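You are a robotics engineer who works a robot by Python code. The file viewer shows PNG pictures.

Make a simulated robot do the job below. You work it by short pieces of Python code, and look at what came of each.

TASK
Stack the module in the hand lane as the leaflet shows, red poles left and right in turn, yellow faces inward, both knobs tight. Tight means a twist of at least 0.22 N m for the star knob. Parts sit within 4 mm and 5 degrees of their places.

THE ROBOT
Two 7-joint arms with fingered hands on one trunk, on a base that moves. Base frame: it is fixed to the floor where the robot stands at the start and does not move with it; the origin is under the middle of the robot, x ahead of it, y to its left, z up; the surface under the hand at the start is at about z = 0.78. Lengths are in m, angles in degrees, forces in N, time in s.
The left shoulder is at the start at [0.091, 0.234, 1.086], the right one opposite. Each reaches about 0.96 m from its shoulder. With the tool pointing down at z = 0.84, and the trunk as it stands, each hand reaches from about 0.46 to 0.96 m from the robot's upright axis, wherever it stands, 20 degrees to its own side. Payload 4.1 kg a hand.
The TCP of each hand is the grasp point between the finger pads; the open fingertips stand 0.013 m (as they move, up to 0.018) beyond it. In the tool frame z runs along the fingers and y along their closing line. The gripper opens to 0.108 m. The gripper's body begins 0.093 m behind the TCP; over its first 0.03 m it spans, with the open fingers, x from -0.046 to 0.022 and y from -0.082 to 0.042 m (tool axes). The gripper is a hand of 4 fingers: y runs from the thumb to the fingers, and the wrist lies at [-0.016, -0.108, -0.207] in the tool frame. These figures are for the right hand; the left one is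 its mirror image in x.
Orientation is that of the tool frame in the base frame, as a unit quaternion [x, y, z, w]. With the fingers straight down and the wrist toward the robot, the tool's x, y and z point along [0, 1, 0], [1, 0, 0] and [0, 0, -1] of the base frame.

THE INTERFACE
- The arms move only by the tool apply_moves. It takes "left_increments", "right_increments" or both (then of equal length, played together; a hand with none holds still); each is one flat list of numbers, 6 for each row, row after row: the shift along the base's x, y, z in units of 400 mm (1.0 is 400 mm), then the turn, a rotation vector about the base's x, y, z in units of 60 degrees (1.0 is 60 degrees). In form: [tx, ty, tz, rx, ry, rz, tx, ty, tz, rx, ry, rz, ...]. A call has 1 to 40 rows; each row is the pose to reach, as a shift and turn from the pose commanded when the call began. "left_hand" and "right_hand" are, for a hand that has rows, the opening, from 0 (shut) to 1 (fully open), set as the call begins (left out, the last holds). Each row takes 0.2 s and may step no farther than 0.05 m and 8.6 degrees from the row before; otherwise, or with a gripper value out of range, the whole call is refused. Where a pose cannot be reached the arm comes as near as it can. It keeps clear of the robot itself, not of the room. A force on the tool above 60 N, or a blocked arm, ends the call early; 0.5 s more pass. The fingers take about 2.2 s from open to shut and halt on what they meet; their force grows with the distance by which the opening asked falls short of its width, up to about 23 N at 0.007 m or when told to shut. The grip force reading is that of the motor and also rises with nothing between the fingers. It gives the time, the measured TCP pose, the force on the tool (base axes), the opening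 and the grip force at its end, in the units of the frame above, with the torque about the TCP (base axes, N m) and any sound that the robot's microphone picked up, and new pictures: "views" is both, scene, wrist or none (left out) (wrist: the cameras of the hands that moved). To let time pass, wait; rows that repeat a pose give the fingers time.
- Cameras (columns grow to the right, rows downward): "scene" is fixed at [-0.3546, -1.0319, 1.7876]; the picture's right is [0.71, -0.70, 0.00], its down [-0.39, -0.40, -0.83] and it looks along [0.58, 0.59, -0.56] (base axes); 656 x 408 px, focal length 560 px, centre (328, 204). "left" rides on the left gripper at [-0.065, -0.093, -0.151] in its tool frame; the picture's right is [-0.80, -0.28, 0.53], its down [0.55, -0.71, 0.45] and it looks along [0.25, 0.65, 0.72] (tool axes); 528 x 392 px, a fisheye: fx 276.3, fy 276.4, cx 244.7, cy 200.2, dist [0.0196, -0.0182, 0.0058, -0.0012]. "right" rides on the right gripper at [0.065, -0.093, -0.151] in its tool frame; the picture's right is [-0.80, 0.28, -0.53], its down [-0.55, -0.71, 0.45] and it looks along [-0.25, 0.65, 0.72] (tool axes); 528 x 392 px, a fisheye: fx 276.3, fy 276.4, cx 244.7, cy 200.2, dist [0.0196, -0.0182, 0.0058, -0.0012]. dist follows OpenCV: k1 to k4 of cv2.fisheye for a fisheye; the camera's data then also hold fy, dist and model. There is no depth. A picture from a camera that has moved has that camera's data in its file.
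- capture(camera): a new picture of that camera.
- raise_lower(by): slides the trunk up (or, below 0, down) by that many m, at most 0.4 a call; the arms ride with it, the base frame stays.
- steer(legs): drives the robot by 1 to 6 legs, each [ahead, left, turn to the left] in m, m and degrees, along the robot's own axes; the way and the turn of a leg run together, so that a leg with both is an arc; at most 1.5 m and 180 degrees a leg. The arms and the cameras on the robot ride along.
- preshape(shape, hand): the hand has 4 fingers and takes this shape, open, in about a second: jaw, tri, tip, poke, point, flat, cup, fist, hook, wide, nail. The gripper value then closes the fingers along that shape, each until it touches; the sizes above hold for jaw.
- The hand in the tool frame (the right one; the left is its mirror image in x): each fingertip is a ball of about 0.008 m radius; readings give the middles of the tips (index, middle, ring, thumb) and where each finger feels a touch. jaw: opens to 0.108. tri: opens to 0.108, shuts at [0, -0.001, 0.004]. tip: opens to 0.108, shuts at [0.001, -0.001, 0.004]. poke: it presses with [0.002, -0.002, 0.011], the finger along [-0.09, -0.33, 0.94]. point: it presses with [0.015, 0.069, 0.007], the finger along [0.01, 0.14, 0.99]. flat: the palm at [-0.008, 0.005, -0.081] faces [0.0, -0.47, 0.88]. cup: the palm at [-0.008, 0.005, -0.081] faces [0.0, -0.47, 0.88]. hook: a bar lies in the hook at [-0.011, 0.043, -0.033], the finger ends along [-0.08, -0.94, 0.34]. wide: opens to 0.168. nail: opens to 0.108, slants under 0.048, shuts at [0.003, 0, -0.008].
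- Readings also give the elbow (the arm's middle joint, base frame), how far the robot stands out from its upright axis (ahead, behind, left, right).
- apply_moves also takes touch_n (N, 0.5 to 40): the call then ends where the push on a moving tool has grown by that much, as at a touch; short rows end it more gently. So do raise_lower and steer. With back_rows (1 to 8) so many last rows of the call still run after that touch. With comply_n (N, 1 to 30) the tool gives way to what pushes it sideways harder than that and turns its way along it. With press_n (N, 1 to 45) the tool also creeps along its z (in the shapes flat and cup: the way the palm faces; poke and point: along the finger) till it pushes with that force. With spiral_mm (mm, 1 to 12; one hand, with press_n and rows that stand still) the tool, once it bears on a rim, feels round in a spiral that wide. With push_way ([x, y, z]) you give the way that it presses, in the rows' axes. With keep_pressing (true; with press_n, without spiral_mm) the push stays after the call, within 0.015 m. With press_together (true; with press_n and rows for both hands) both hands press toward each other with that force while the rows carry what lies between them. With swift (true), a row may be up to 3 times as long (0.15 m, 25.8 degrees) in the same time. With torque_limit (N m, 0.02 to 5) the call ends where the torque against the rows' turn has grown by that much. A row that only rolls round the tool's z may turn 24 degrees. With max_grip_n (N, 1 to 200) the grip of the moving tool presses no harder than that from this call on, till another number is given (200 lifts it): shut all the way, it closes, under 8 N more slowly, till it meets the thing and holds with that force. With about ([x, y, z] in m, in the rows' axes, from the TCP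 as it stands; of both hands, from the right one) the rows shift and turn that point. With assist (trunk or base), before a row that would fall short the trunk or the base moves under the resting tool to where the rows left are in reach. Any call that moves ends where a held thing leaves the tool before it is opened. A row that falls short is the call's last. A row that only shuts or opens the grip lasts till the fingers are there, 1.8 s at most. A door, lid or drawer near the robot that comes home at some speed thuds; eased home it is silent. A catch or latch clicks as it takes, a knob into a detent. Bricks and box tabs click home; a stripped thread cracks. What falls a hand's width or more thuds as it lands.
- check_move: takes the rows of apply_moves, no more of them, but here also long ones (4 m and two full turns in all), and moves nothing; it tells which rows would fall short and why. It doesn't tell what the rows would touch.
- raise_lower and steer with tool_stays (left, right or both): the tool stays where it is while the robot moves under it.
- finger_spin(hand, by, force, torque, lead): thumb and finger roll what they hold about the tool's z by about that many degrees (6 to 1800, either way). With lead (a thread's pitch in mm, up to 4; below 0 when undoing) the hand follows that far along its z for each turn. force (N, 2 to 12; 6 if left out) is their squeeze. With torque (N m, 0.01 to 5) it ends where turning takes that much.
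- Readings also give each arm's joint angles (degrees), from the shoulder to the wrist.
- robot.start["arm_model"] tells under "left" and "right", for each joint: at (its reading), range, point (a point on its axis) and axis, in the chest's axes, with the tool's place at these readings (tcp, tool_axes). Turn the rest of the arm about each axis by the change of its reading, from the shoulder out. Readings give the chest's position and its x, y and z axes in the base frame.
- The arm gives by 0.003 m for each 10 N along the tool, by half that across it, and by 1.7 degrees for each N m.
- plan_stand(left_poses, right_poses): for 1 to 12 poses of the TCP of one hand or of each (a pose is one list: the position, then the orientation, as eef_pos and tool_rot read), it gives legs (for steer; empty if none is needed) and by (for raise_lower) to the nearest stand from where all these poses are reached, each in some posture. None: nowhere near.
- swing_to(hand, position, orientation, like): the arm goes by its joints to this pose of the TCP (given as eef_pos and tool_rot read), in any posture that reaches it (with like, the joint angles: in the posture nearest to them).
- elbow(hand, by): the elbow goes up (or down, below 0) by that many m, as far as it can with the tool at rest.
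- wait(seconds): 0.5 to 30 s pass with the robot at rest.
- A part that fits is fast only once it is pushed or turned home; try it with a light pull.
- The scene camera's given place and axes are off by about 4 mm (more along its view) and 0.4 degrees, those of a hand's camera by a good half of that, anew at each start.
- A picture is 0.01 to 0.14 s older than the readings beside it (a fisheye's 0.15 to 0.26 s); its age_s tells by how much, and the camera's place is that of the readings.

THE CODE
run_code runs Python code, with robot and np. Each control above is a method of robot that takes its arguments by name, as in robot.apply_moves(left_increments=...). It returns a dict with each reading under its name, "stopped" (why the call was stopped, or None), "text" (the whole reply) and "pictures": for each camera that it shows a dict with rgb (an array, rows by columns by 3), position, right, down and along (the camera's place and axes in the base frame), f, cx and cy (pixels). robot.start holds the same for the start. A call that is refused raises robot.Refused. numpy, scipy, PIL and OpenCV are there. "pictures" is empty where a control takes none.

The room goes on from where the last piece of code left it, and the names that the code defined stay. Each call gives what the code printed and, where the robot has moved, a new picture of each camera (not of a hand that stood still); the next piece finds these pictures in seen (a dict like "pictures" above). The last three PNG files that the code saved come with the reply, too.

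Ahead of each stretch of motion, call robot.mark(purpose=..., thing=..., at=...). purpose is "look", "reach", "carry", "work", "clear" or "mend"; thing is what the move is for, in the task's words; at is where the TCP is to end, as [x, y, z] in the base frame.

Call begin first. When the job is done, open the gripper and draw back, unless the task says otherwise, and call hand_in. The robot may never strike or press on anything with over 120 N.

Request:
begin()

```text
The code runs in /workdir/runs/start0.
time_s: 0.0
left_eef_pos: [0.5865, 0.3331, 1.2115]
left_tool_rot: [0.707, 0.707, -0.001, 0.0]
left_ft_force: [1.1, -0.7, 0.5]
left_ft_torque: [0.0, 0.04, -0.02]
left_gripper_width: 0.1077
left_grip_force: 0.2
left_shape: jaw
left_fingertips: [[-0.0097, 0.0613, 0.0033], [0.0098, 0.0622, 0.0041], [0.0287, 0.0619, -0.0004], [0.0075, -0.06, 0.0023]]
left_joint angles: [80.3, 71.7, -24.1, 110.0, 83.1, -110.9, 50.6]
left_elbow: [0.3251, 0.5273, 1.1655]
right_eef_pos: [0.5362, -0.1693, 1.2319]
right_tool_rot: [0.707, 0.708, -0.001, -0.001]
right_ft_force: [-1.1, 0.4, 0.3]
right_ft_torque: [0.01, 0.02, 0.01]
right_gripper_width: 0.1075
right_grip_force: 0.1
right_shape: jaw
right_fingertips: [[0.0094, 0.061, 0.0038], [-0.0098, 0.0617, 0.0036], [-0.0283, 0.0613, 0.0005], [-0.0067, -0.0609, 0.0013]]
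right_joint angles: [102.2, 62.3, -40.5, 94.8, -96.5, 111.5, -127.6]
right_elbow: [0.3619, -0.4482, 1.2493]
trunk travel left (down, up): [-0.575, 0.365]
robot x, y, heading: [-0.0003, 0.0008, 0.0]
stands out: [0.668, 0.289, 0.612, 0.535]
chest position: [0.004, 0.0012, 1.0689]
chest axes: [[1.0, 0.0, -0.004], [0.0, 1.0, -0.0005], [0.004, 0.0005, 1.0]]
at 0 s; pictures: scene, right, left
```

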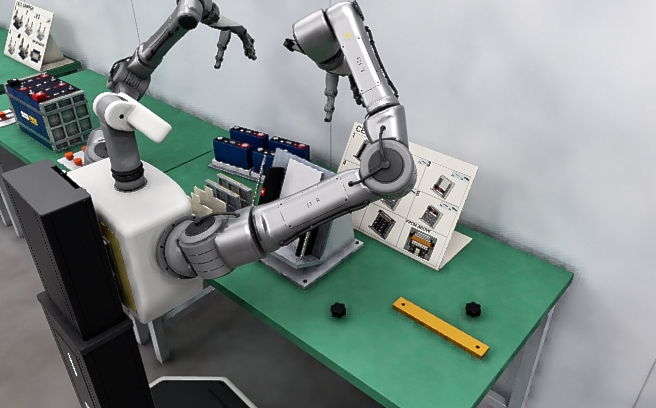

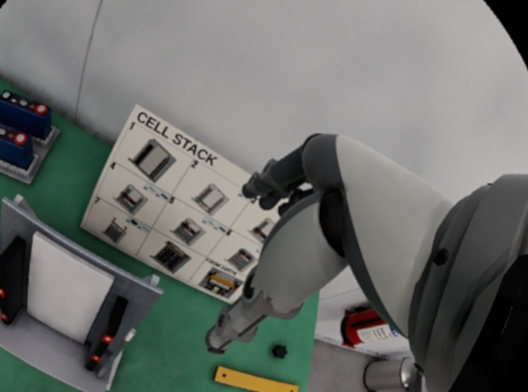

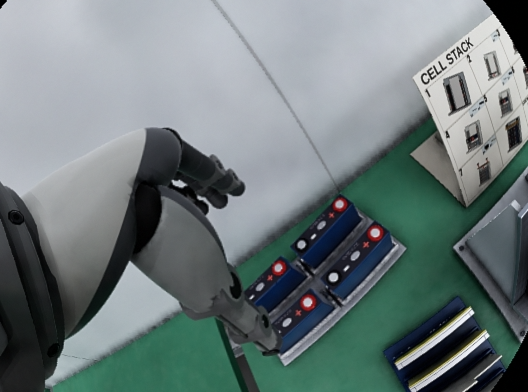

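```python
from PIL import Image
import cv2, json
print(robot.start.keys())
P=robot.start['pictures']
for k,v in P.items():
    print(k,{a:(b if a!='rgb' else b.shape) for a,b in v.items()})
    im=Image.fromarray(v['rgb']); im.resize((im.width*3,im.height*3),Image.LANCZOS).save(f'{k}0.png')
print(robot.start['arm_model'])
print(robot.start['text'])
```

```text
dict_keys(['stopped', 'text', 'time_s', 'left_eef_pos', 'left_tool_rot', 'left_ft_force', 'left_ft_torque', 'left_gripper_width', 'left_grip_force', 'left_shape', 'left_fingertips', 'left_joint angles', 'left_elbow', 'right_eef_pos', 'right_tool_rot', 'right_ft_force', 'right_ft_torque', 'right_gripper_width', 'right_grip_force', 'right_shape', 'right_fingertips', 'right_joint angles', 'right_elbow', 'trunk travel left (down, up)', 'robot x, y, heading', 'stands out', 'chest position', 'chest axes', 'pictures', 'arm_model'])
scene {'position': array([-0.3546, -1.0319,  1.7876]), 'right': array([ 0.7118, -0.7024,  0.    ]), 'down': array([-0.3918, -0.397 , -0.83  ]), 'along': array([ 0.583 ,  0.5907, -0.5578]), 'f': 560.5, 'cx': 328.0, 'cy': 204.0, 'age_s': 0.065, 'rgb': (408, 656, 3)}
right {'position': array([ 0.4431, -0.1055,  1.3822]), 'right': array([ 0.2836, -0.7977,  0.5322]), 'down': array([-0.7079, -0.5486, -0.445 ]), 'along': array([ 0.647 , -0.2505, -0.7202]), 'f': 276.3, 'cx': 244.7, 'cy': 200.2, 'fy': 276.4, 'dist': array([ 0.0196, -0.0182,  0.0058, -0.0012]), 'model': 'fisheye', 'age_s': 0.197, 'rgb': (392, 528, 3)}
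left {'position': array([0.4952, 0.269 , 1.3625]), 'right': array([-0.2852, -0.7974, -0.5317]), 'down': array([-0.706 ,  0.55  , -0.4461]), 'along': array([ 0.6481,  0.2481, -0.7199]), 'f': 276.3, 'cx': 244.7, 'cy': 200.2, 'fy': 276.4, 'dist': array([ 0.0196, -0.0182,  0.0058, -0.0012]), 'model': 'fisheye', 'age_s': 0.225, 'rgb': (392, 528, 3)}
{'left': {'at': [80.34, 71.72, -24.09, 109.98, 83.05, -110.89, 50.64], 'range': [[-66.0, 170.0], [-23.0, 147.0], [-147.0, 147.0], [2.0, 144.0], [-164.0, 164.0], [-115.0, 115.0], [-172.0, 172.0]], 'point': [[0.0658, 0.1651, 0.0006], [0.0871, 0.2334, 0.0181], [0.1528, 0.326, 0.0353], [0.321, 0.5273, 0.0989], [0.3699, 0.4697, 0.1792], [0.467, 0.3486, 0.354], [0.5004, 0.3487, 0.3103]], 'axis': [[0.0012, -0.9552, -0.296], [0.164, -0.2918, 0.9423], [-0.5714, -0.8068, -0.1503], [0.6671, -0.35, -0.6576], [-0.254, 0.7231, -0.6424], [-0.6145, -0.6335, -0.4702], [-0.6073, -0.0006, 0.7945]], 'slides': [False, False, False, False, False, False, False], 'tcp': [0.5766, 0.3326, 0.1478], 'tool_axes': [[0.0003, 1.0, 0.0009], [1.0, -0.0003, 0.0069], [0.0069, 0.0009, -1.0]]}, 'right': {'at': [102.21, 62.31, -40.52, 94.83, -96.5, 111.54, -127.58], 'range': [[-66.0, 170.0], [-23.0, 147.0], [-147.0, 147.0], [2.0, 144.0], [-164.0, 164.0], [-115.0, 115.0], [-172.0, 172.0]], 'point': [[0.0658, -0.1662, 0.0005], [0.0869, -0.232, 0.0257], [0.166, -0.3047, 0.0664], [0.3595, -0.4527, 0.1825], [0.4059, -0.393, 0.2627], [0.4159, -0.1878, 0.3742], [0.4493, -0.1878, 0.3305]], 'axis': [[-0.0012, -0.9555, 0.2951], [0.2152, -0.2884, -0.933], [0.6883, -0.633, 0.3544], [-0.6665, -0.3588, 0.6535], [0.2275, 0.7369, 0.6366], [-0.63, 0.6099, -0.4808], [0.6071, 0.0007, -0.7946]], 'slides': [False, False, False, False, False, False, False], 'tcp': [0.5255, -0.1714, 0.168],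 'tool_axes': [[-0.0004, 1.0, 0.0006], [1.0, 0.0004, 0.0066], [0.0066, 0.0006, -1.0]]}}
time_s: 0.0
left_eef_pos: [0.5865, 0.3331, 1.2115]
left_tool_rot: [0.707, 0.707, -0.001, 0.0]
left_ft_force: [1.1, -0.7, 0.5]
left_ft_torque: [0.0, 0.04, -0.02]
left_gripper_width: 0.1077
left_grip_force: 0.2
left_shape: jaw
left_fingertips: [[-0.0097, 0.0613, 0.0033], [0.0098, 0.0622, 0.0041], [0.0287, 0.0619, -0.0004], [0.0075, -0.06, 0.0023]]
left_joint angles: [80.3, 71.7, -24.1, 110.0, 83.1, -110.9, 50.6]
left_elbow: [0.3251, 0.5273, 1.1655]
right_eef_pos: [0.5362, -0.1693, 1.2319]
right_tool_rot: [0.707, 0.708, -0.001, -0.001]
right_ft_force: [-1.1, 0.4, 0.3]
right_ft_torque: [0.01, 0.02, 0.01]
right_gripper_width: 0.1075
right_grip_force: 0.1
right_shape: jaw
right_fingertips: [[0.0094, 0.061, 0.0038], [-0.0098, 0.0617, 0.0036], [-0.0283, 0.0613, 0.0005], [-0.0067, -0.0609, 0.0013]]
right_joint angles: [102.2, 62.3, -40.5, 94.8, -96.5, 111.5, -127.6]
right_elbow: [0.3619, -0.4482, 1.2493]
trunk travel left (down, up): [-0.575, 0.365]
robot x, y, heading: [-0.0003, 0.0008, 0.0]
stands out: [0.668, 0.289, 0.612, 0.535]
chest position: [0.004, 0.0012, 1.0689]
chest axes: [[1.0, 0.0, -0.004], [0.0, 1.0, -0.0005], [0.004, 0.0005, 1.0]]
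at 0 s; pictures: scene0.png, right0.png, left0.png
```

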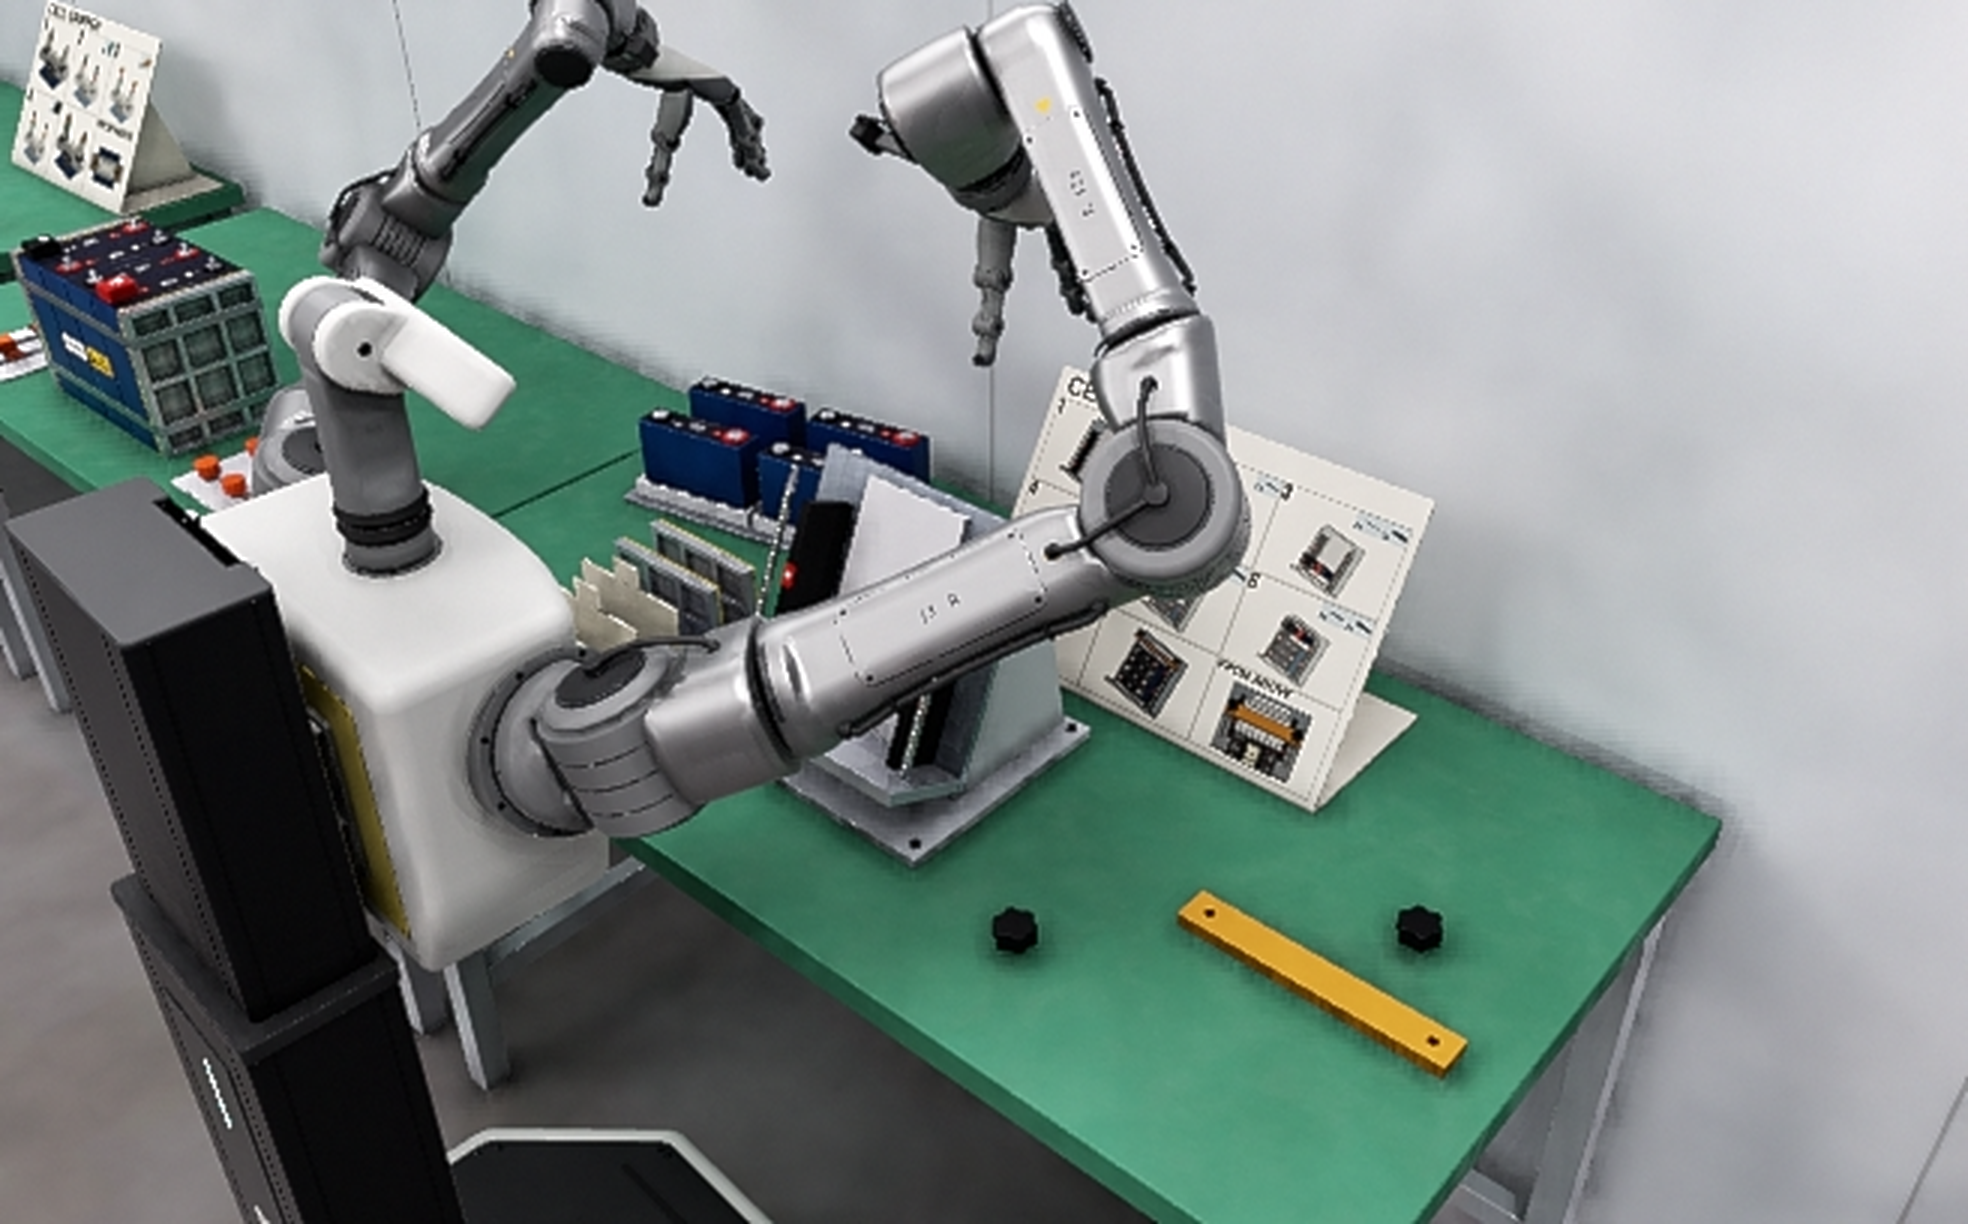

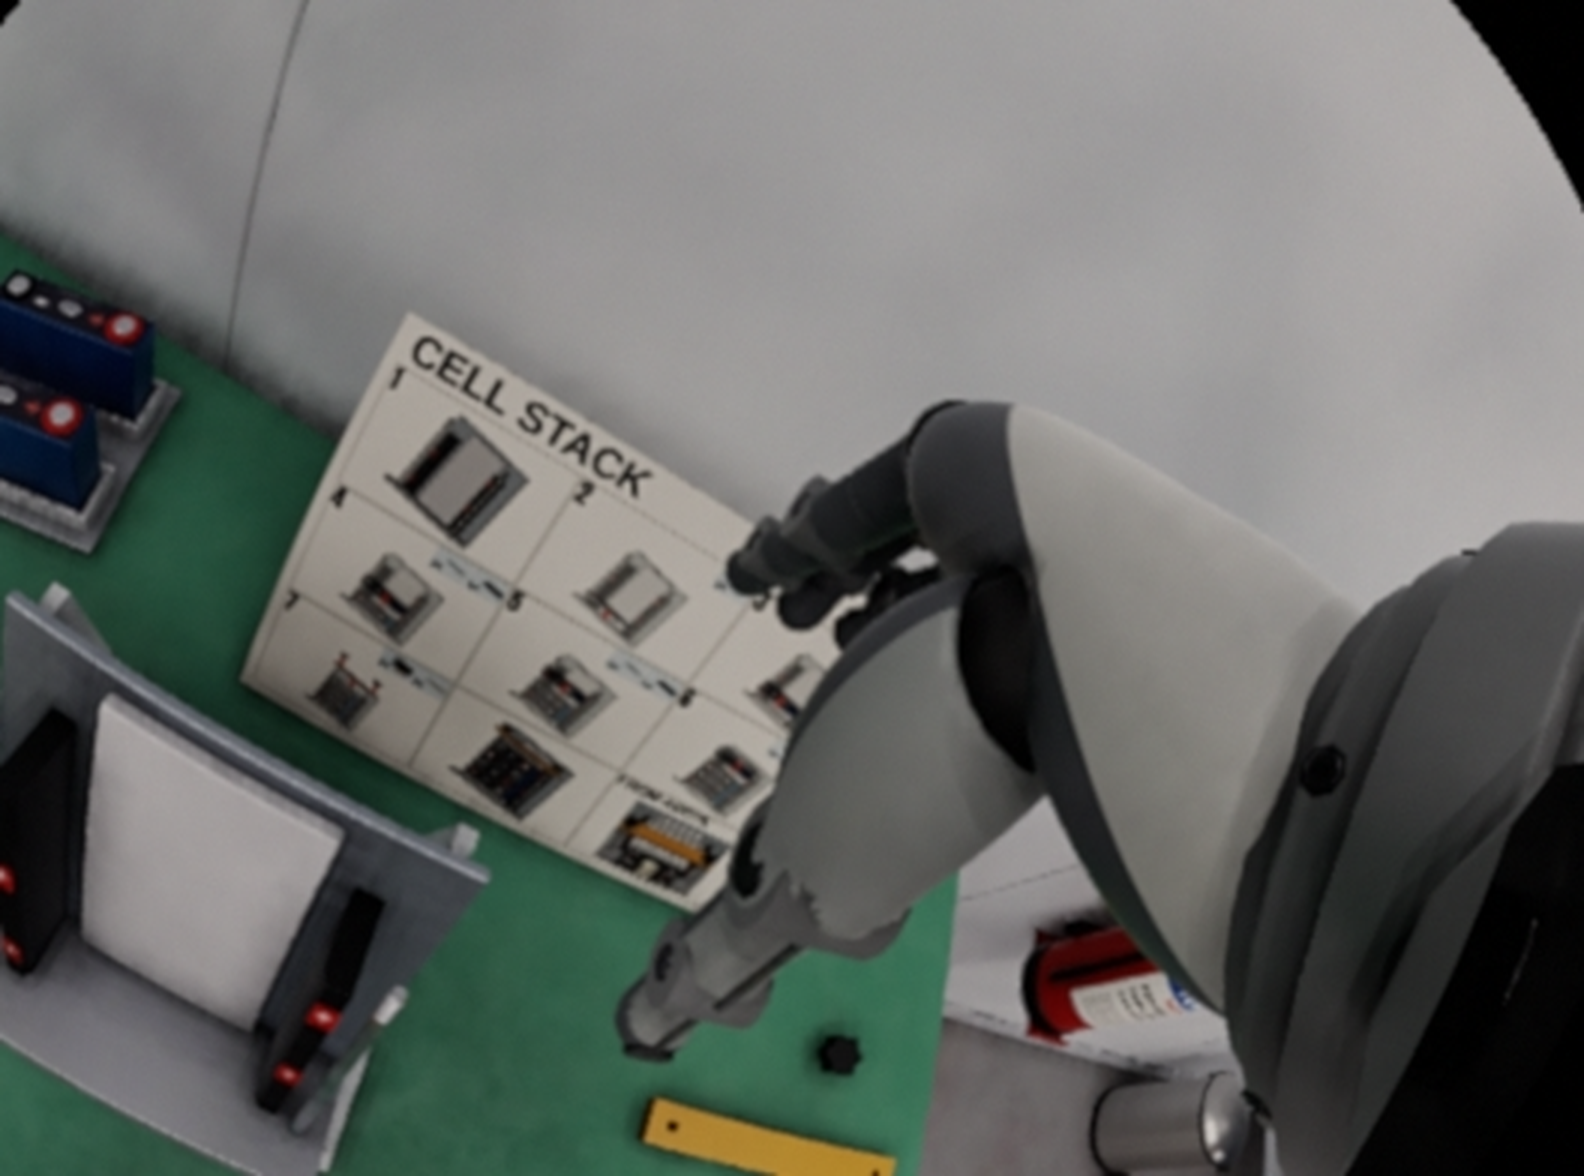

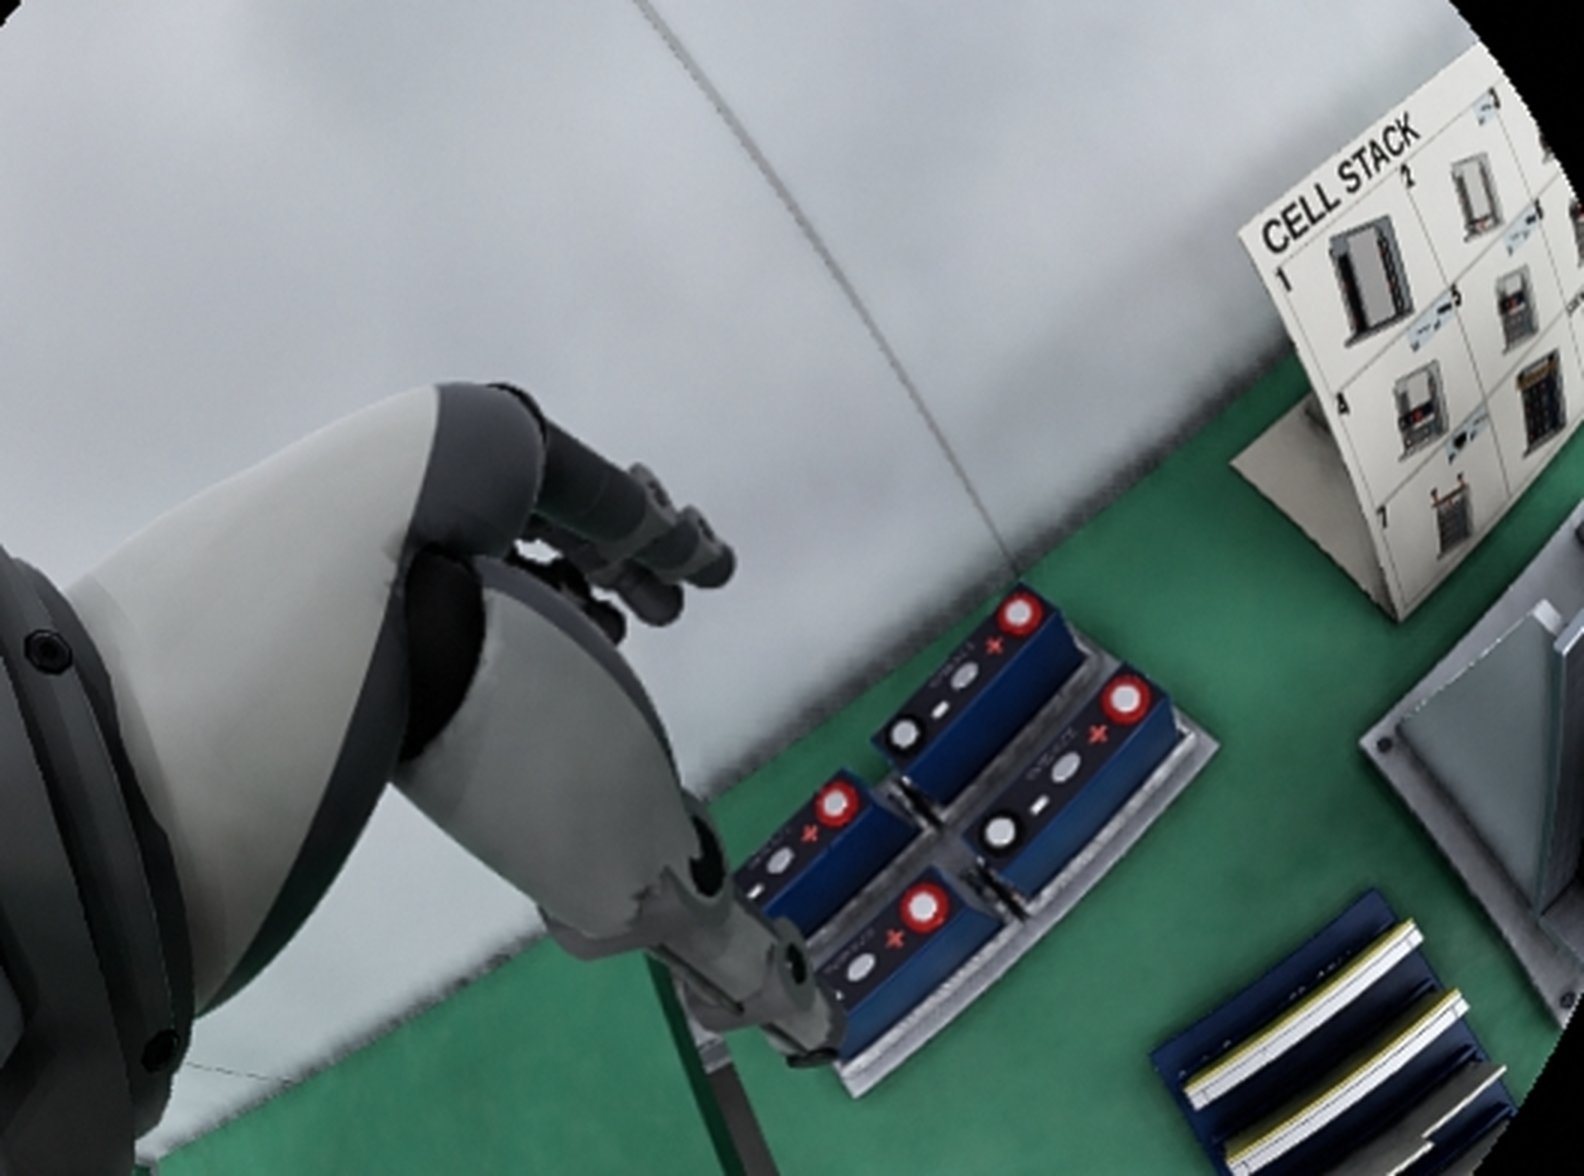

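```python
from scipy.spatial.transform import Rotation as Rot
from PIL import ImageDraw
np.set_printoptions(precision=4,suppress=True,linewidth=160)
def camR(c): 
    R=np.stack([c['right'],c['down'],c['along']],1).astype(float)
    U,_,Vt=np.linalg.svd(R); return U@Vt
def proj(c,X):
    X=np.asarray(X,float); sh=X.shape[:-1]
    p=(X.reshape(-1,3)-c['position'])@camR(c)
    if c.get('model')=='fisheye':
        r=np.hypot(p[:,0],p[:,1]); th=np.arctan2(r,p[:,2]); k=c['dist']
        td=th*(1+k[0]*th**2+k[1]*th**4+k[2]*th**6+k[3]*th**8)
        s=td/np.maximum(r,1e-12)
        uv=np.stack([c['f']*p[:,0]*s+c['cx'],c['fy']*p[:,1]*s+c['cy']],1)
    else:
        uv=np.stack([c['f']*p[:,0]/p[:,2]+c['cx'],c['f']*p[:,1]/p[:,2]+c['cy']],1)
    return uv.reshape(sh+(2,))
def ray(c,uv):
    x=(uv[0]-c['cx'])/c['f']; y=(uv[1]-c['cy'])/c.get('fy',c['f'])
    if c.get('model')=='fisheye':
        td=np.hypot(x,y); th=td; k=c['dist']
        for i in range(30):
            th=td/(1+k[0]*th**2+k[1]*th**4+k[2]*th**6+k[3]*th**8)
        d=np.array([x/max(td,1e-12)*np.sin(th),y/max(td,1e-12)*np.sin(th),np.cos(th)])
    else: d=np.array([x,y,1.])
    d=camR(c)@d; return d/np.linalg.norm(d)
def onplane(c,uv,p0,n):
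    d=ray(c,uv); n=np.array(n,float); t=((np.array(p0)-c['position'])@n)/(d@n); return c['position']+t*d
def onz(c,uv,z): return onplane(c,uv,[0,0,z],[0,0,1])
def tri(*obs):
    A=np.zeros((3,3)); b=np.zeros(3)
    for c,uv in obs:
        d=ray(c,uv); M=np.eye(3)-np.outer(d,d); A+=M; b+=M@c['position']
    X=np.linalg.solve(A,b)
    return X,[np.round(proj(c,X)-np.array(uv),1).tolist() for c,uv in obs]
def crop(c,x0,y0,x1,y1,s=6,name=None,grid=True,gamma=1.0,pts=None):
    rgb=c['rgb']
    if gamma!=1: rgb=(255*(rgb/255.)**gamma).astype(np.uint8)
    im=Image.fromarray(rgb).crop((x0,y0,x1,y1)).resize(((x1-x0)*s,(y1-y0)*s),Image.BICUBIC)
    d=ImageDraw.Draw(im)
    if grid:
        st=10 if (x1-x0)<220 else 20
        for x in range((x0//st+1)*st,x1,st):
            X=(x-x0+0.5)*s; d.line([X,0,X,8],fill=(255,255,0)); d.text((X-8,9),str(x),fill=(255,255,0))
        for y in range((y0//st+1)*st,y1,st):
            Y=(y-y0+0.5)*s; d.line([0,Y,8,Y],fill=(255,255,0)); d.text((10,Y-5),str(y),fill=(255,255,0))
    if pts is not None:
        for p in pts:
            u,v=proj(c,p); X=(u-x0+.5)*s;Y=(v-y0+.5)*s; d.ellipse([X-3,Y-3,X+3,Y+3],outline=(0,255,255))
    if name: im.save(name)
    return im
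def ortho(c,o,ex,ey,w,h,res=0.0005,name=None,gamma=1.0):
    o,ex,ey=map(np.array,(o,ex,ey))
    a=np.arange(0,w,res); b=np.arange(0,h,res)
    X=o+a[None,:,None]*ex+b[:,None,None]*ey
    uv=proj(c,X).astype(np.float32)
    im=cv2.remap(c['rgb'],uv[...,0],uv[...,1],cv2.INTER_CUBIC)
    if gamma!=1: im=(255*(im/255.)**gamma).astype(np.uint8)
    if name: Image.fromarray(im).save(name)
    return im
S0,R0,L0=P['scene'],P['right'],P['left']
def q3(u,v): return ((u+.5)/3-.5,(v+.5)/3-.5)
# leaflet corners
print('TL',tri((S0,q3(1068,366)),(R0,q3(409,313)),(L0,q3(1238,232))))
print('BL',tri((R0,q3(241,680)),(L0,q3(1398,620))))
print('BR',onz(S0,q3(1314,811),0.78))
print('knob far',tri((S0,q3(1419,925)),(R0,q3(839,1055))))
print('bar hole1',tri((S0,q3(1210,913)),(R0,q3(672,1127))))
print('bar hole2',tri((S0,q3(1433,1042)),(R0,q3(877,1174))))
print('knob near',onz(S0,q3(1015,926),0.80))
print('red far',tri((S0,q3(905,438)),(R0,q3(123,326)),(L0,q3(1019,611))))
print('red near',tri((R0,q3(60,413)),(L0,q3(1125,698))))
print('red far l',tri((S0,q3(780,403)),(L0,q3(835,803))))
print('red near l',tri((S0,q3(735,435)),(L0,q3(924,907))))
print('base corners',onz(S0,q3(912,866),0.78),onz(S0,q3(1090,737),0.78),onz(L0,q3(1360,743),0.788))
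print('table',onz(S0,q3(1720,820),0.78),onz(S0,q3(640,835),0.78),onz(S0,q3(1250,1200),0.78))
```

```text
TL (array([0.8024, 0.0267, 1.0363]), [[-1.6, 0.8], [3.2, -1.1], [-0.2, 0.4]])
BL (array([0.6481, 0.0177, 0.7781]), [[0.5, -0.6], [0.4, 0.8]])
BR [ 0.6847 -0.407   0.78  ]
knob far (array([ 0.6128, -0.5599,  0.7889]), [[-1.7, 1.1], [1.6, -1.1]])
bar hole1 (array([ 0.5037, -0.4261,  0.786 ]), [[-1.7, 0.7], [1.6, -1.0]])
bar hole2 (array([ 0.5176, -0.6375,  0.7857]), [[-1.2, 0.7], [0.9, -0.7]])
knob near [ 0.3702 -0.3327  0.8   ]
red far (array([0.7792, 0.2533, 0.8782]), [[-1.2, 0.3], [1.8, -0.9], [0.4, 0.3]])
red near (array([0.6844, 0.2285, 0.8809]), [[0.4, -0.5], [0.3, 0.6]])
red far l (array([0.7345, 0.4229, 0.8776]), [[-0.7, 0.3], [-0.0, -1.4]])
red near l (array([0.6423, 0.3939, 0.8799]), [[-1.5, 0.3], [0.2, -2.8]])
base corners [ 0.3733 -0.2031  0.78  ] [ 0.6197 -0.1893  0.78  ] [0.5951 0.1005 0.788 ]
table [ 0.9369 -0.6734  0.78  ] [ 0.227  -0.0015  0.78  ] [ 0.3093 -0.626   0.78  ]
at 0 s; pictures: none, as the robot has not moved
```

```python
def avgcap(cam,n=6):
    ims=[]
    for i in range(n):
        r=robot.capture(camera=cam)
        c=r['pictures'][cam]; ims.append(c['rgb'].astype(float))
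    c=dict(c); c['rgb']=np.clip(np.mean(ims,0),0,255).astype(np.uint8); return c
r=robot.capture(camera='right'); print(r.keys(), r['text'])
S0=avgcap('scene');R0=avgcap('right');L0=avgcap('left')
TL=np.array([0.8024,0.0267,1.0363]);BL=np.array([0.6481,0.0177,0.7781]);BR=np.array([0.6847,-0.407,0.78])
ex=(BR-BL);W=np.linalg.norm(ex);ex/=W; ey=BL-TL;ey-=ex*(ey@ex);H=np.linalg.norm(ey);ey/=H
print(W,H,ex,ey)
for n,c in (('a',S0),('b',R0),('c',L0)):
    ortho(c,TL-0.02*ex-0.01*ey,ex,ey,W+0.04,H+0.02,0.0003,f'leaf_{n}.png',0.8)
```

```text
dict_keys(['stopped', 'text', 'taken', 'pictures']) taken
0.4262783832192291 0.3008774176041021 [ 0.0859 -0.9963  0.0045] [-0.5113 -0.0479 -0.8581]
at 0 s; pictures: leaf_a.png, leaf_b.png, leaf_c.png
```

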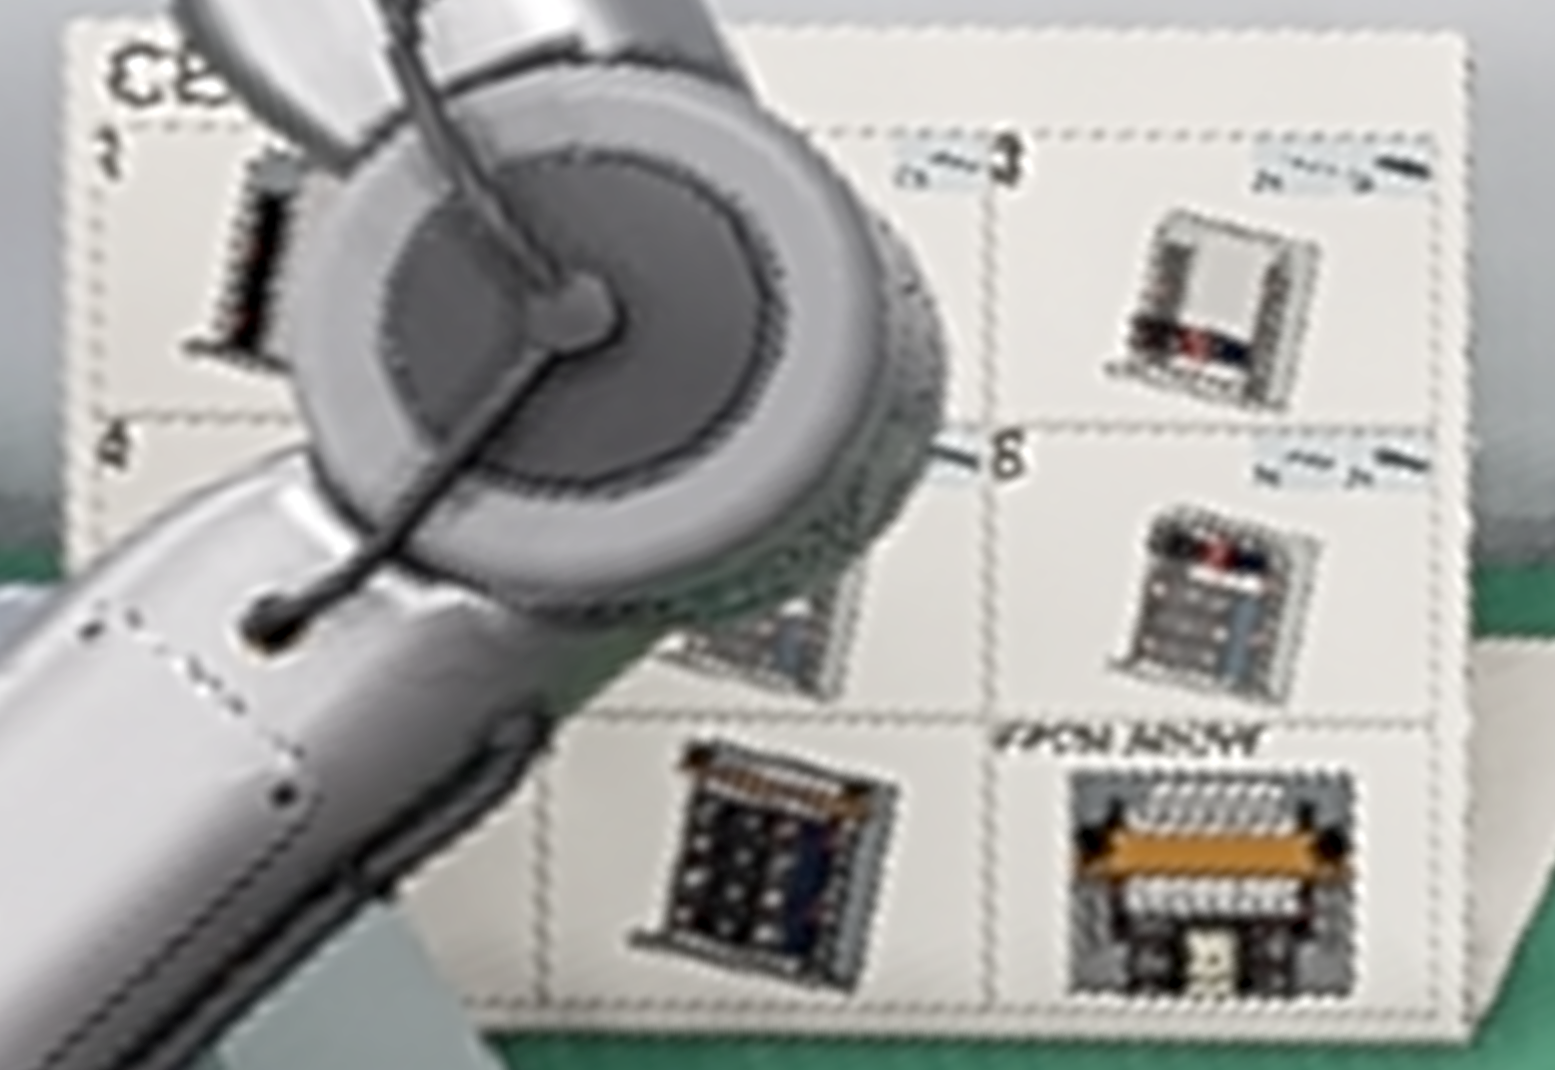

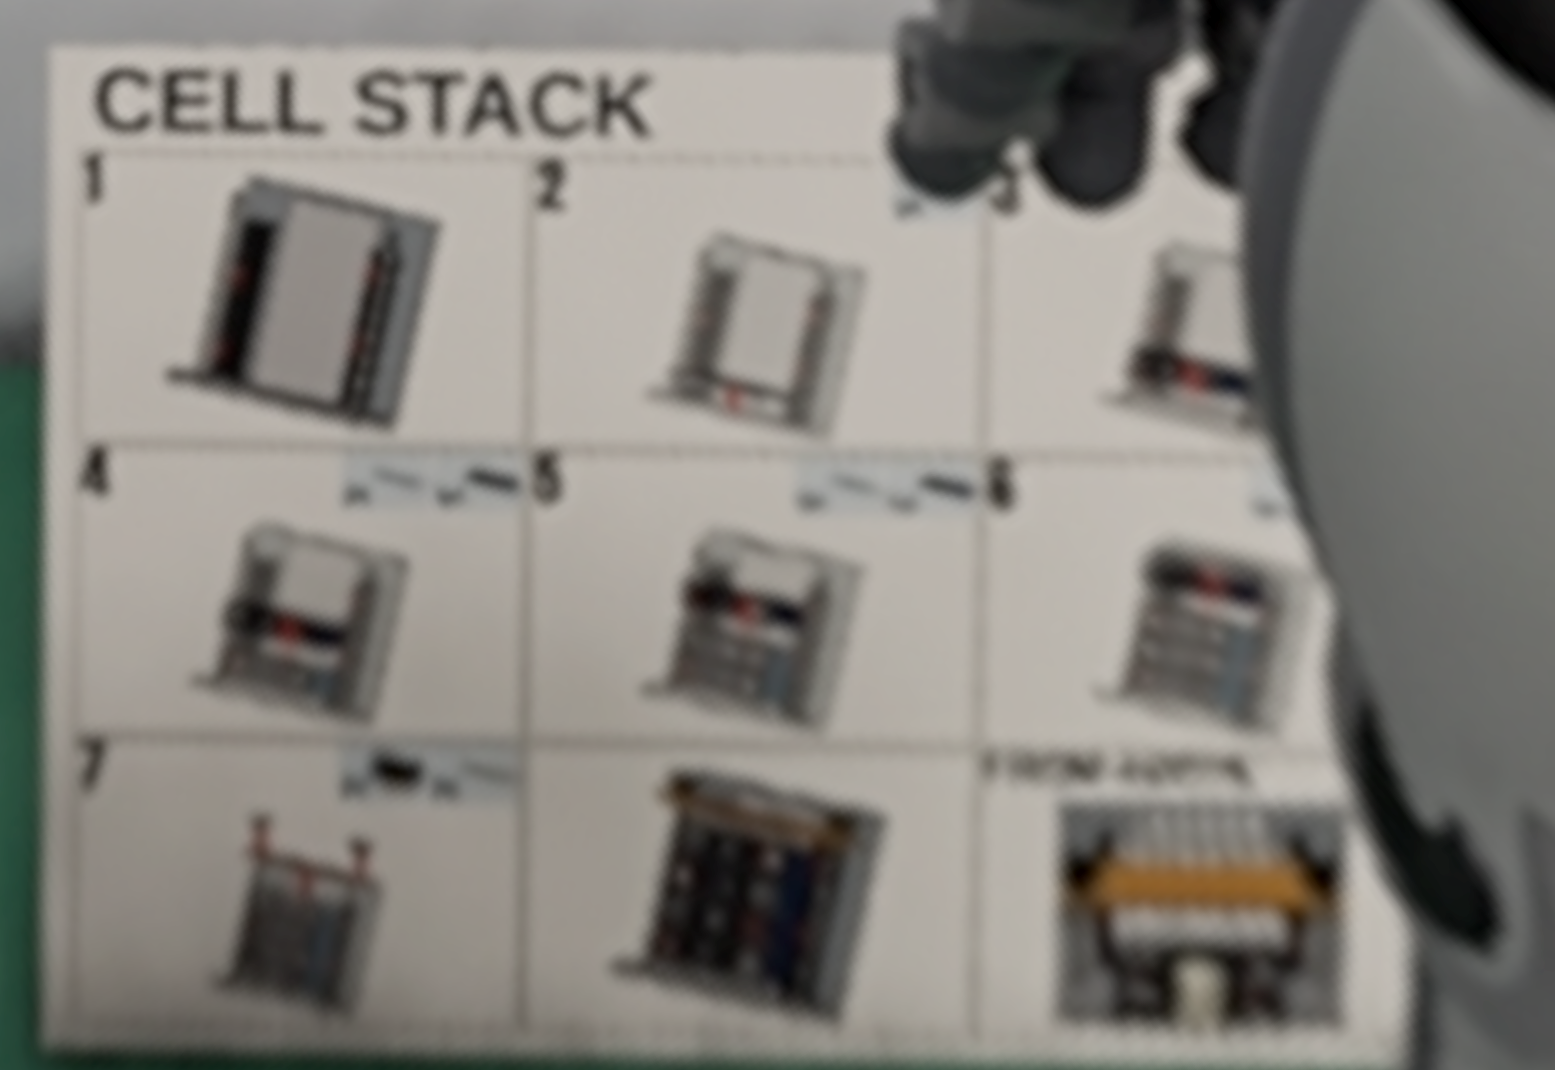

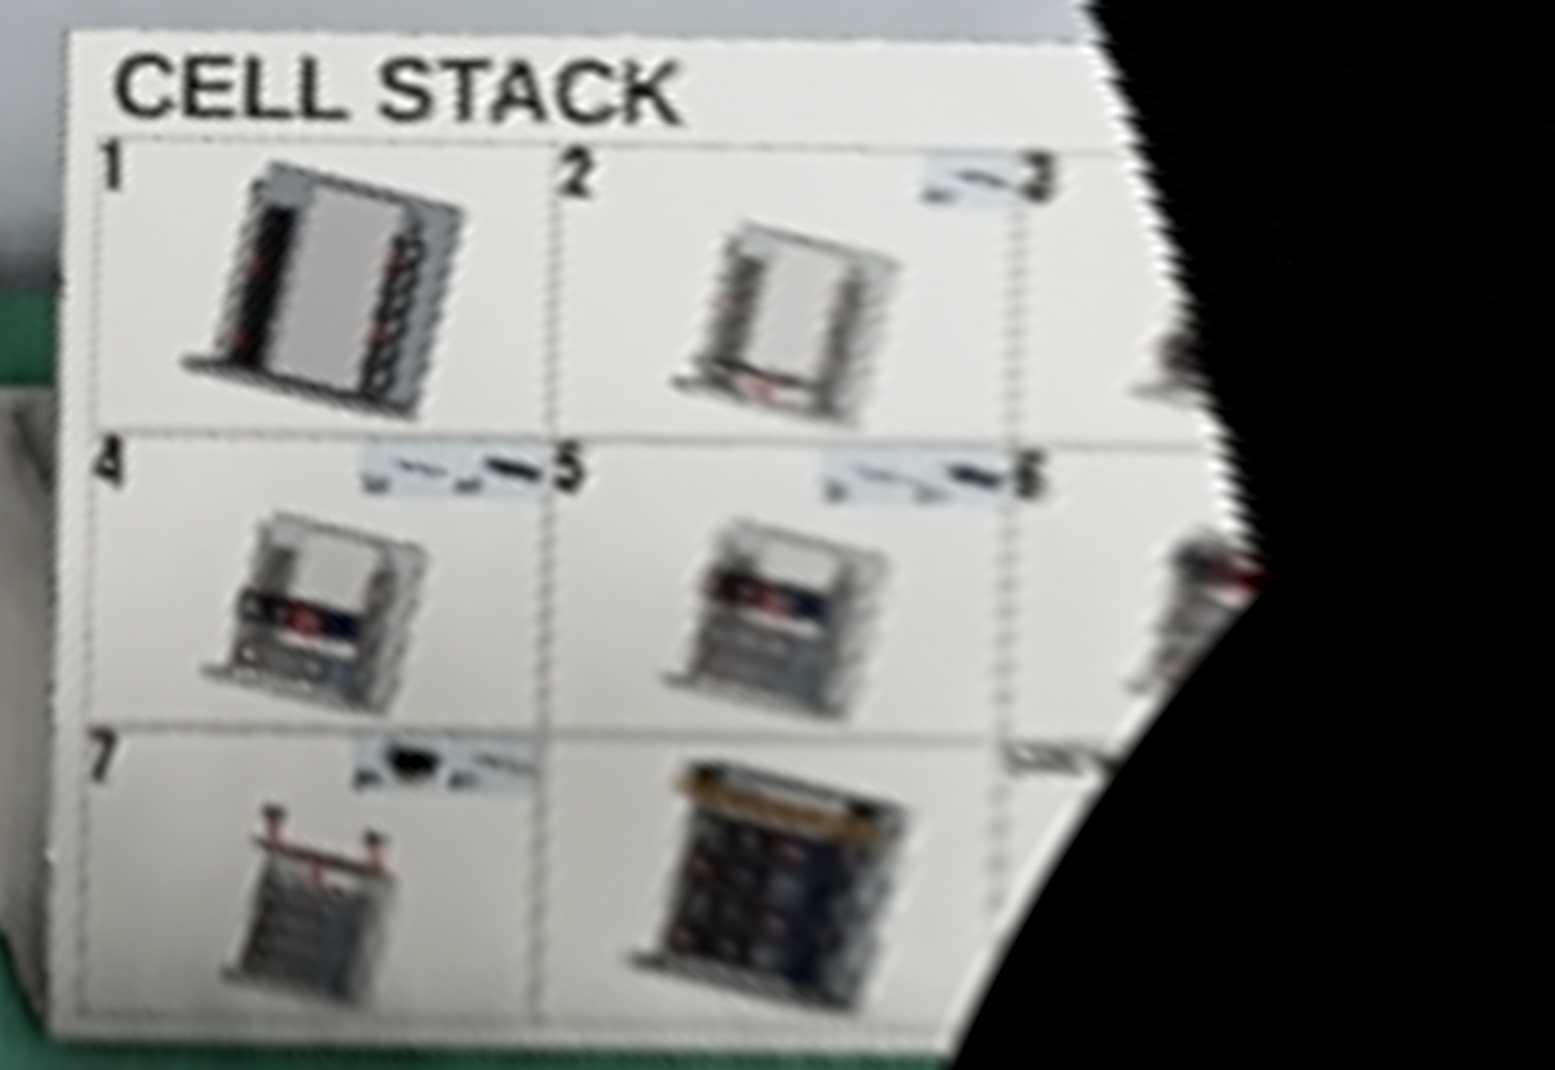

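```python
crop(R0,0,180,180,392,6,'a.png',gamma=0.6)
crop(S0,180,115,380,300,7,'b.png',gamma=0.8)
crop(L0,360,170,528,392,6,'c.png',gamma=0.7)
```

```text
at 0 s; pictures: a.png, b.png, c.png
```

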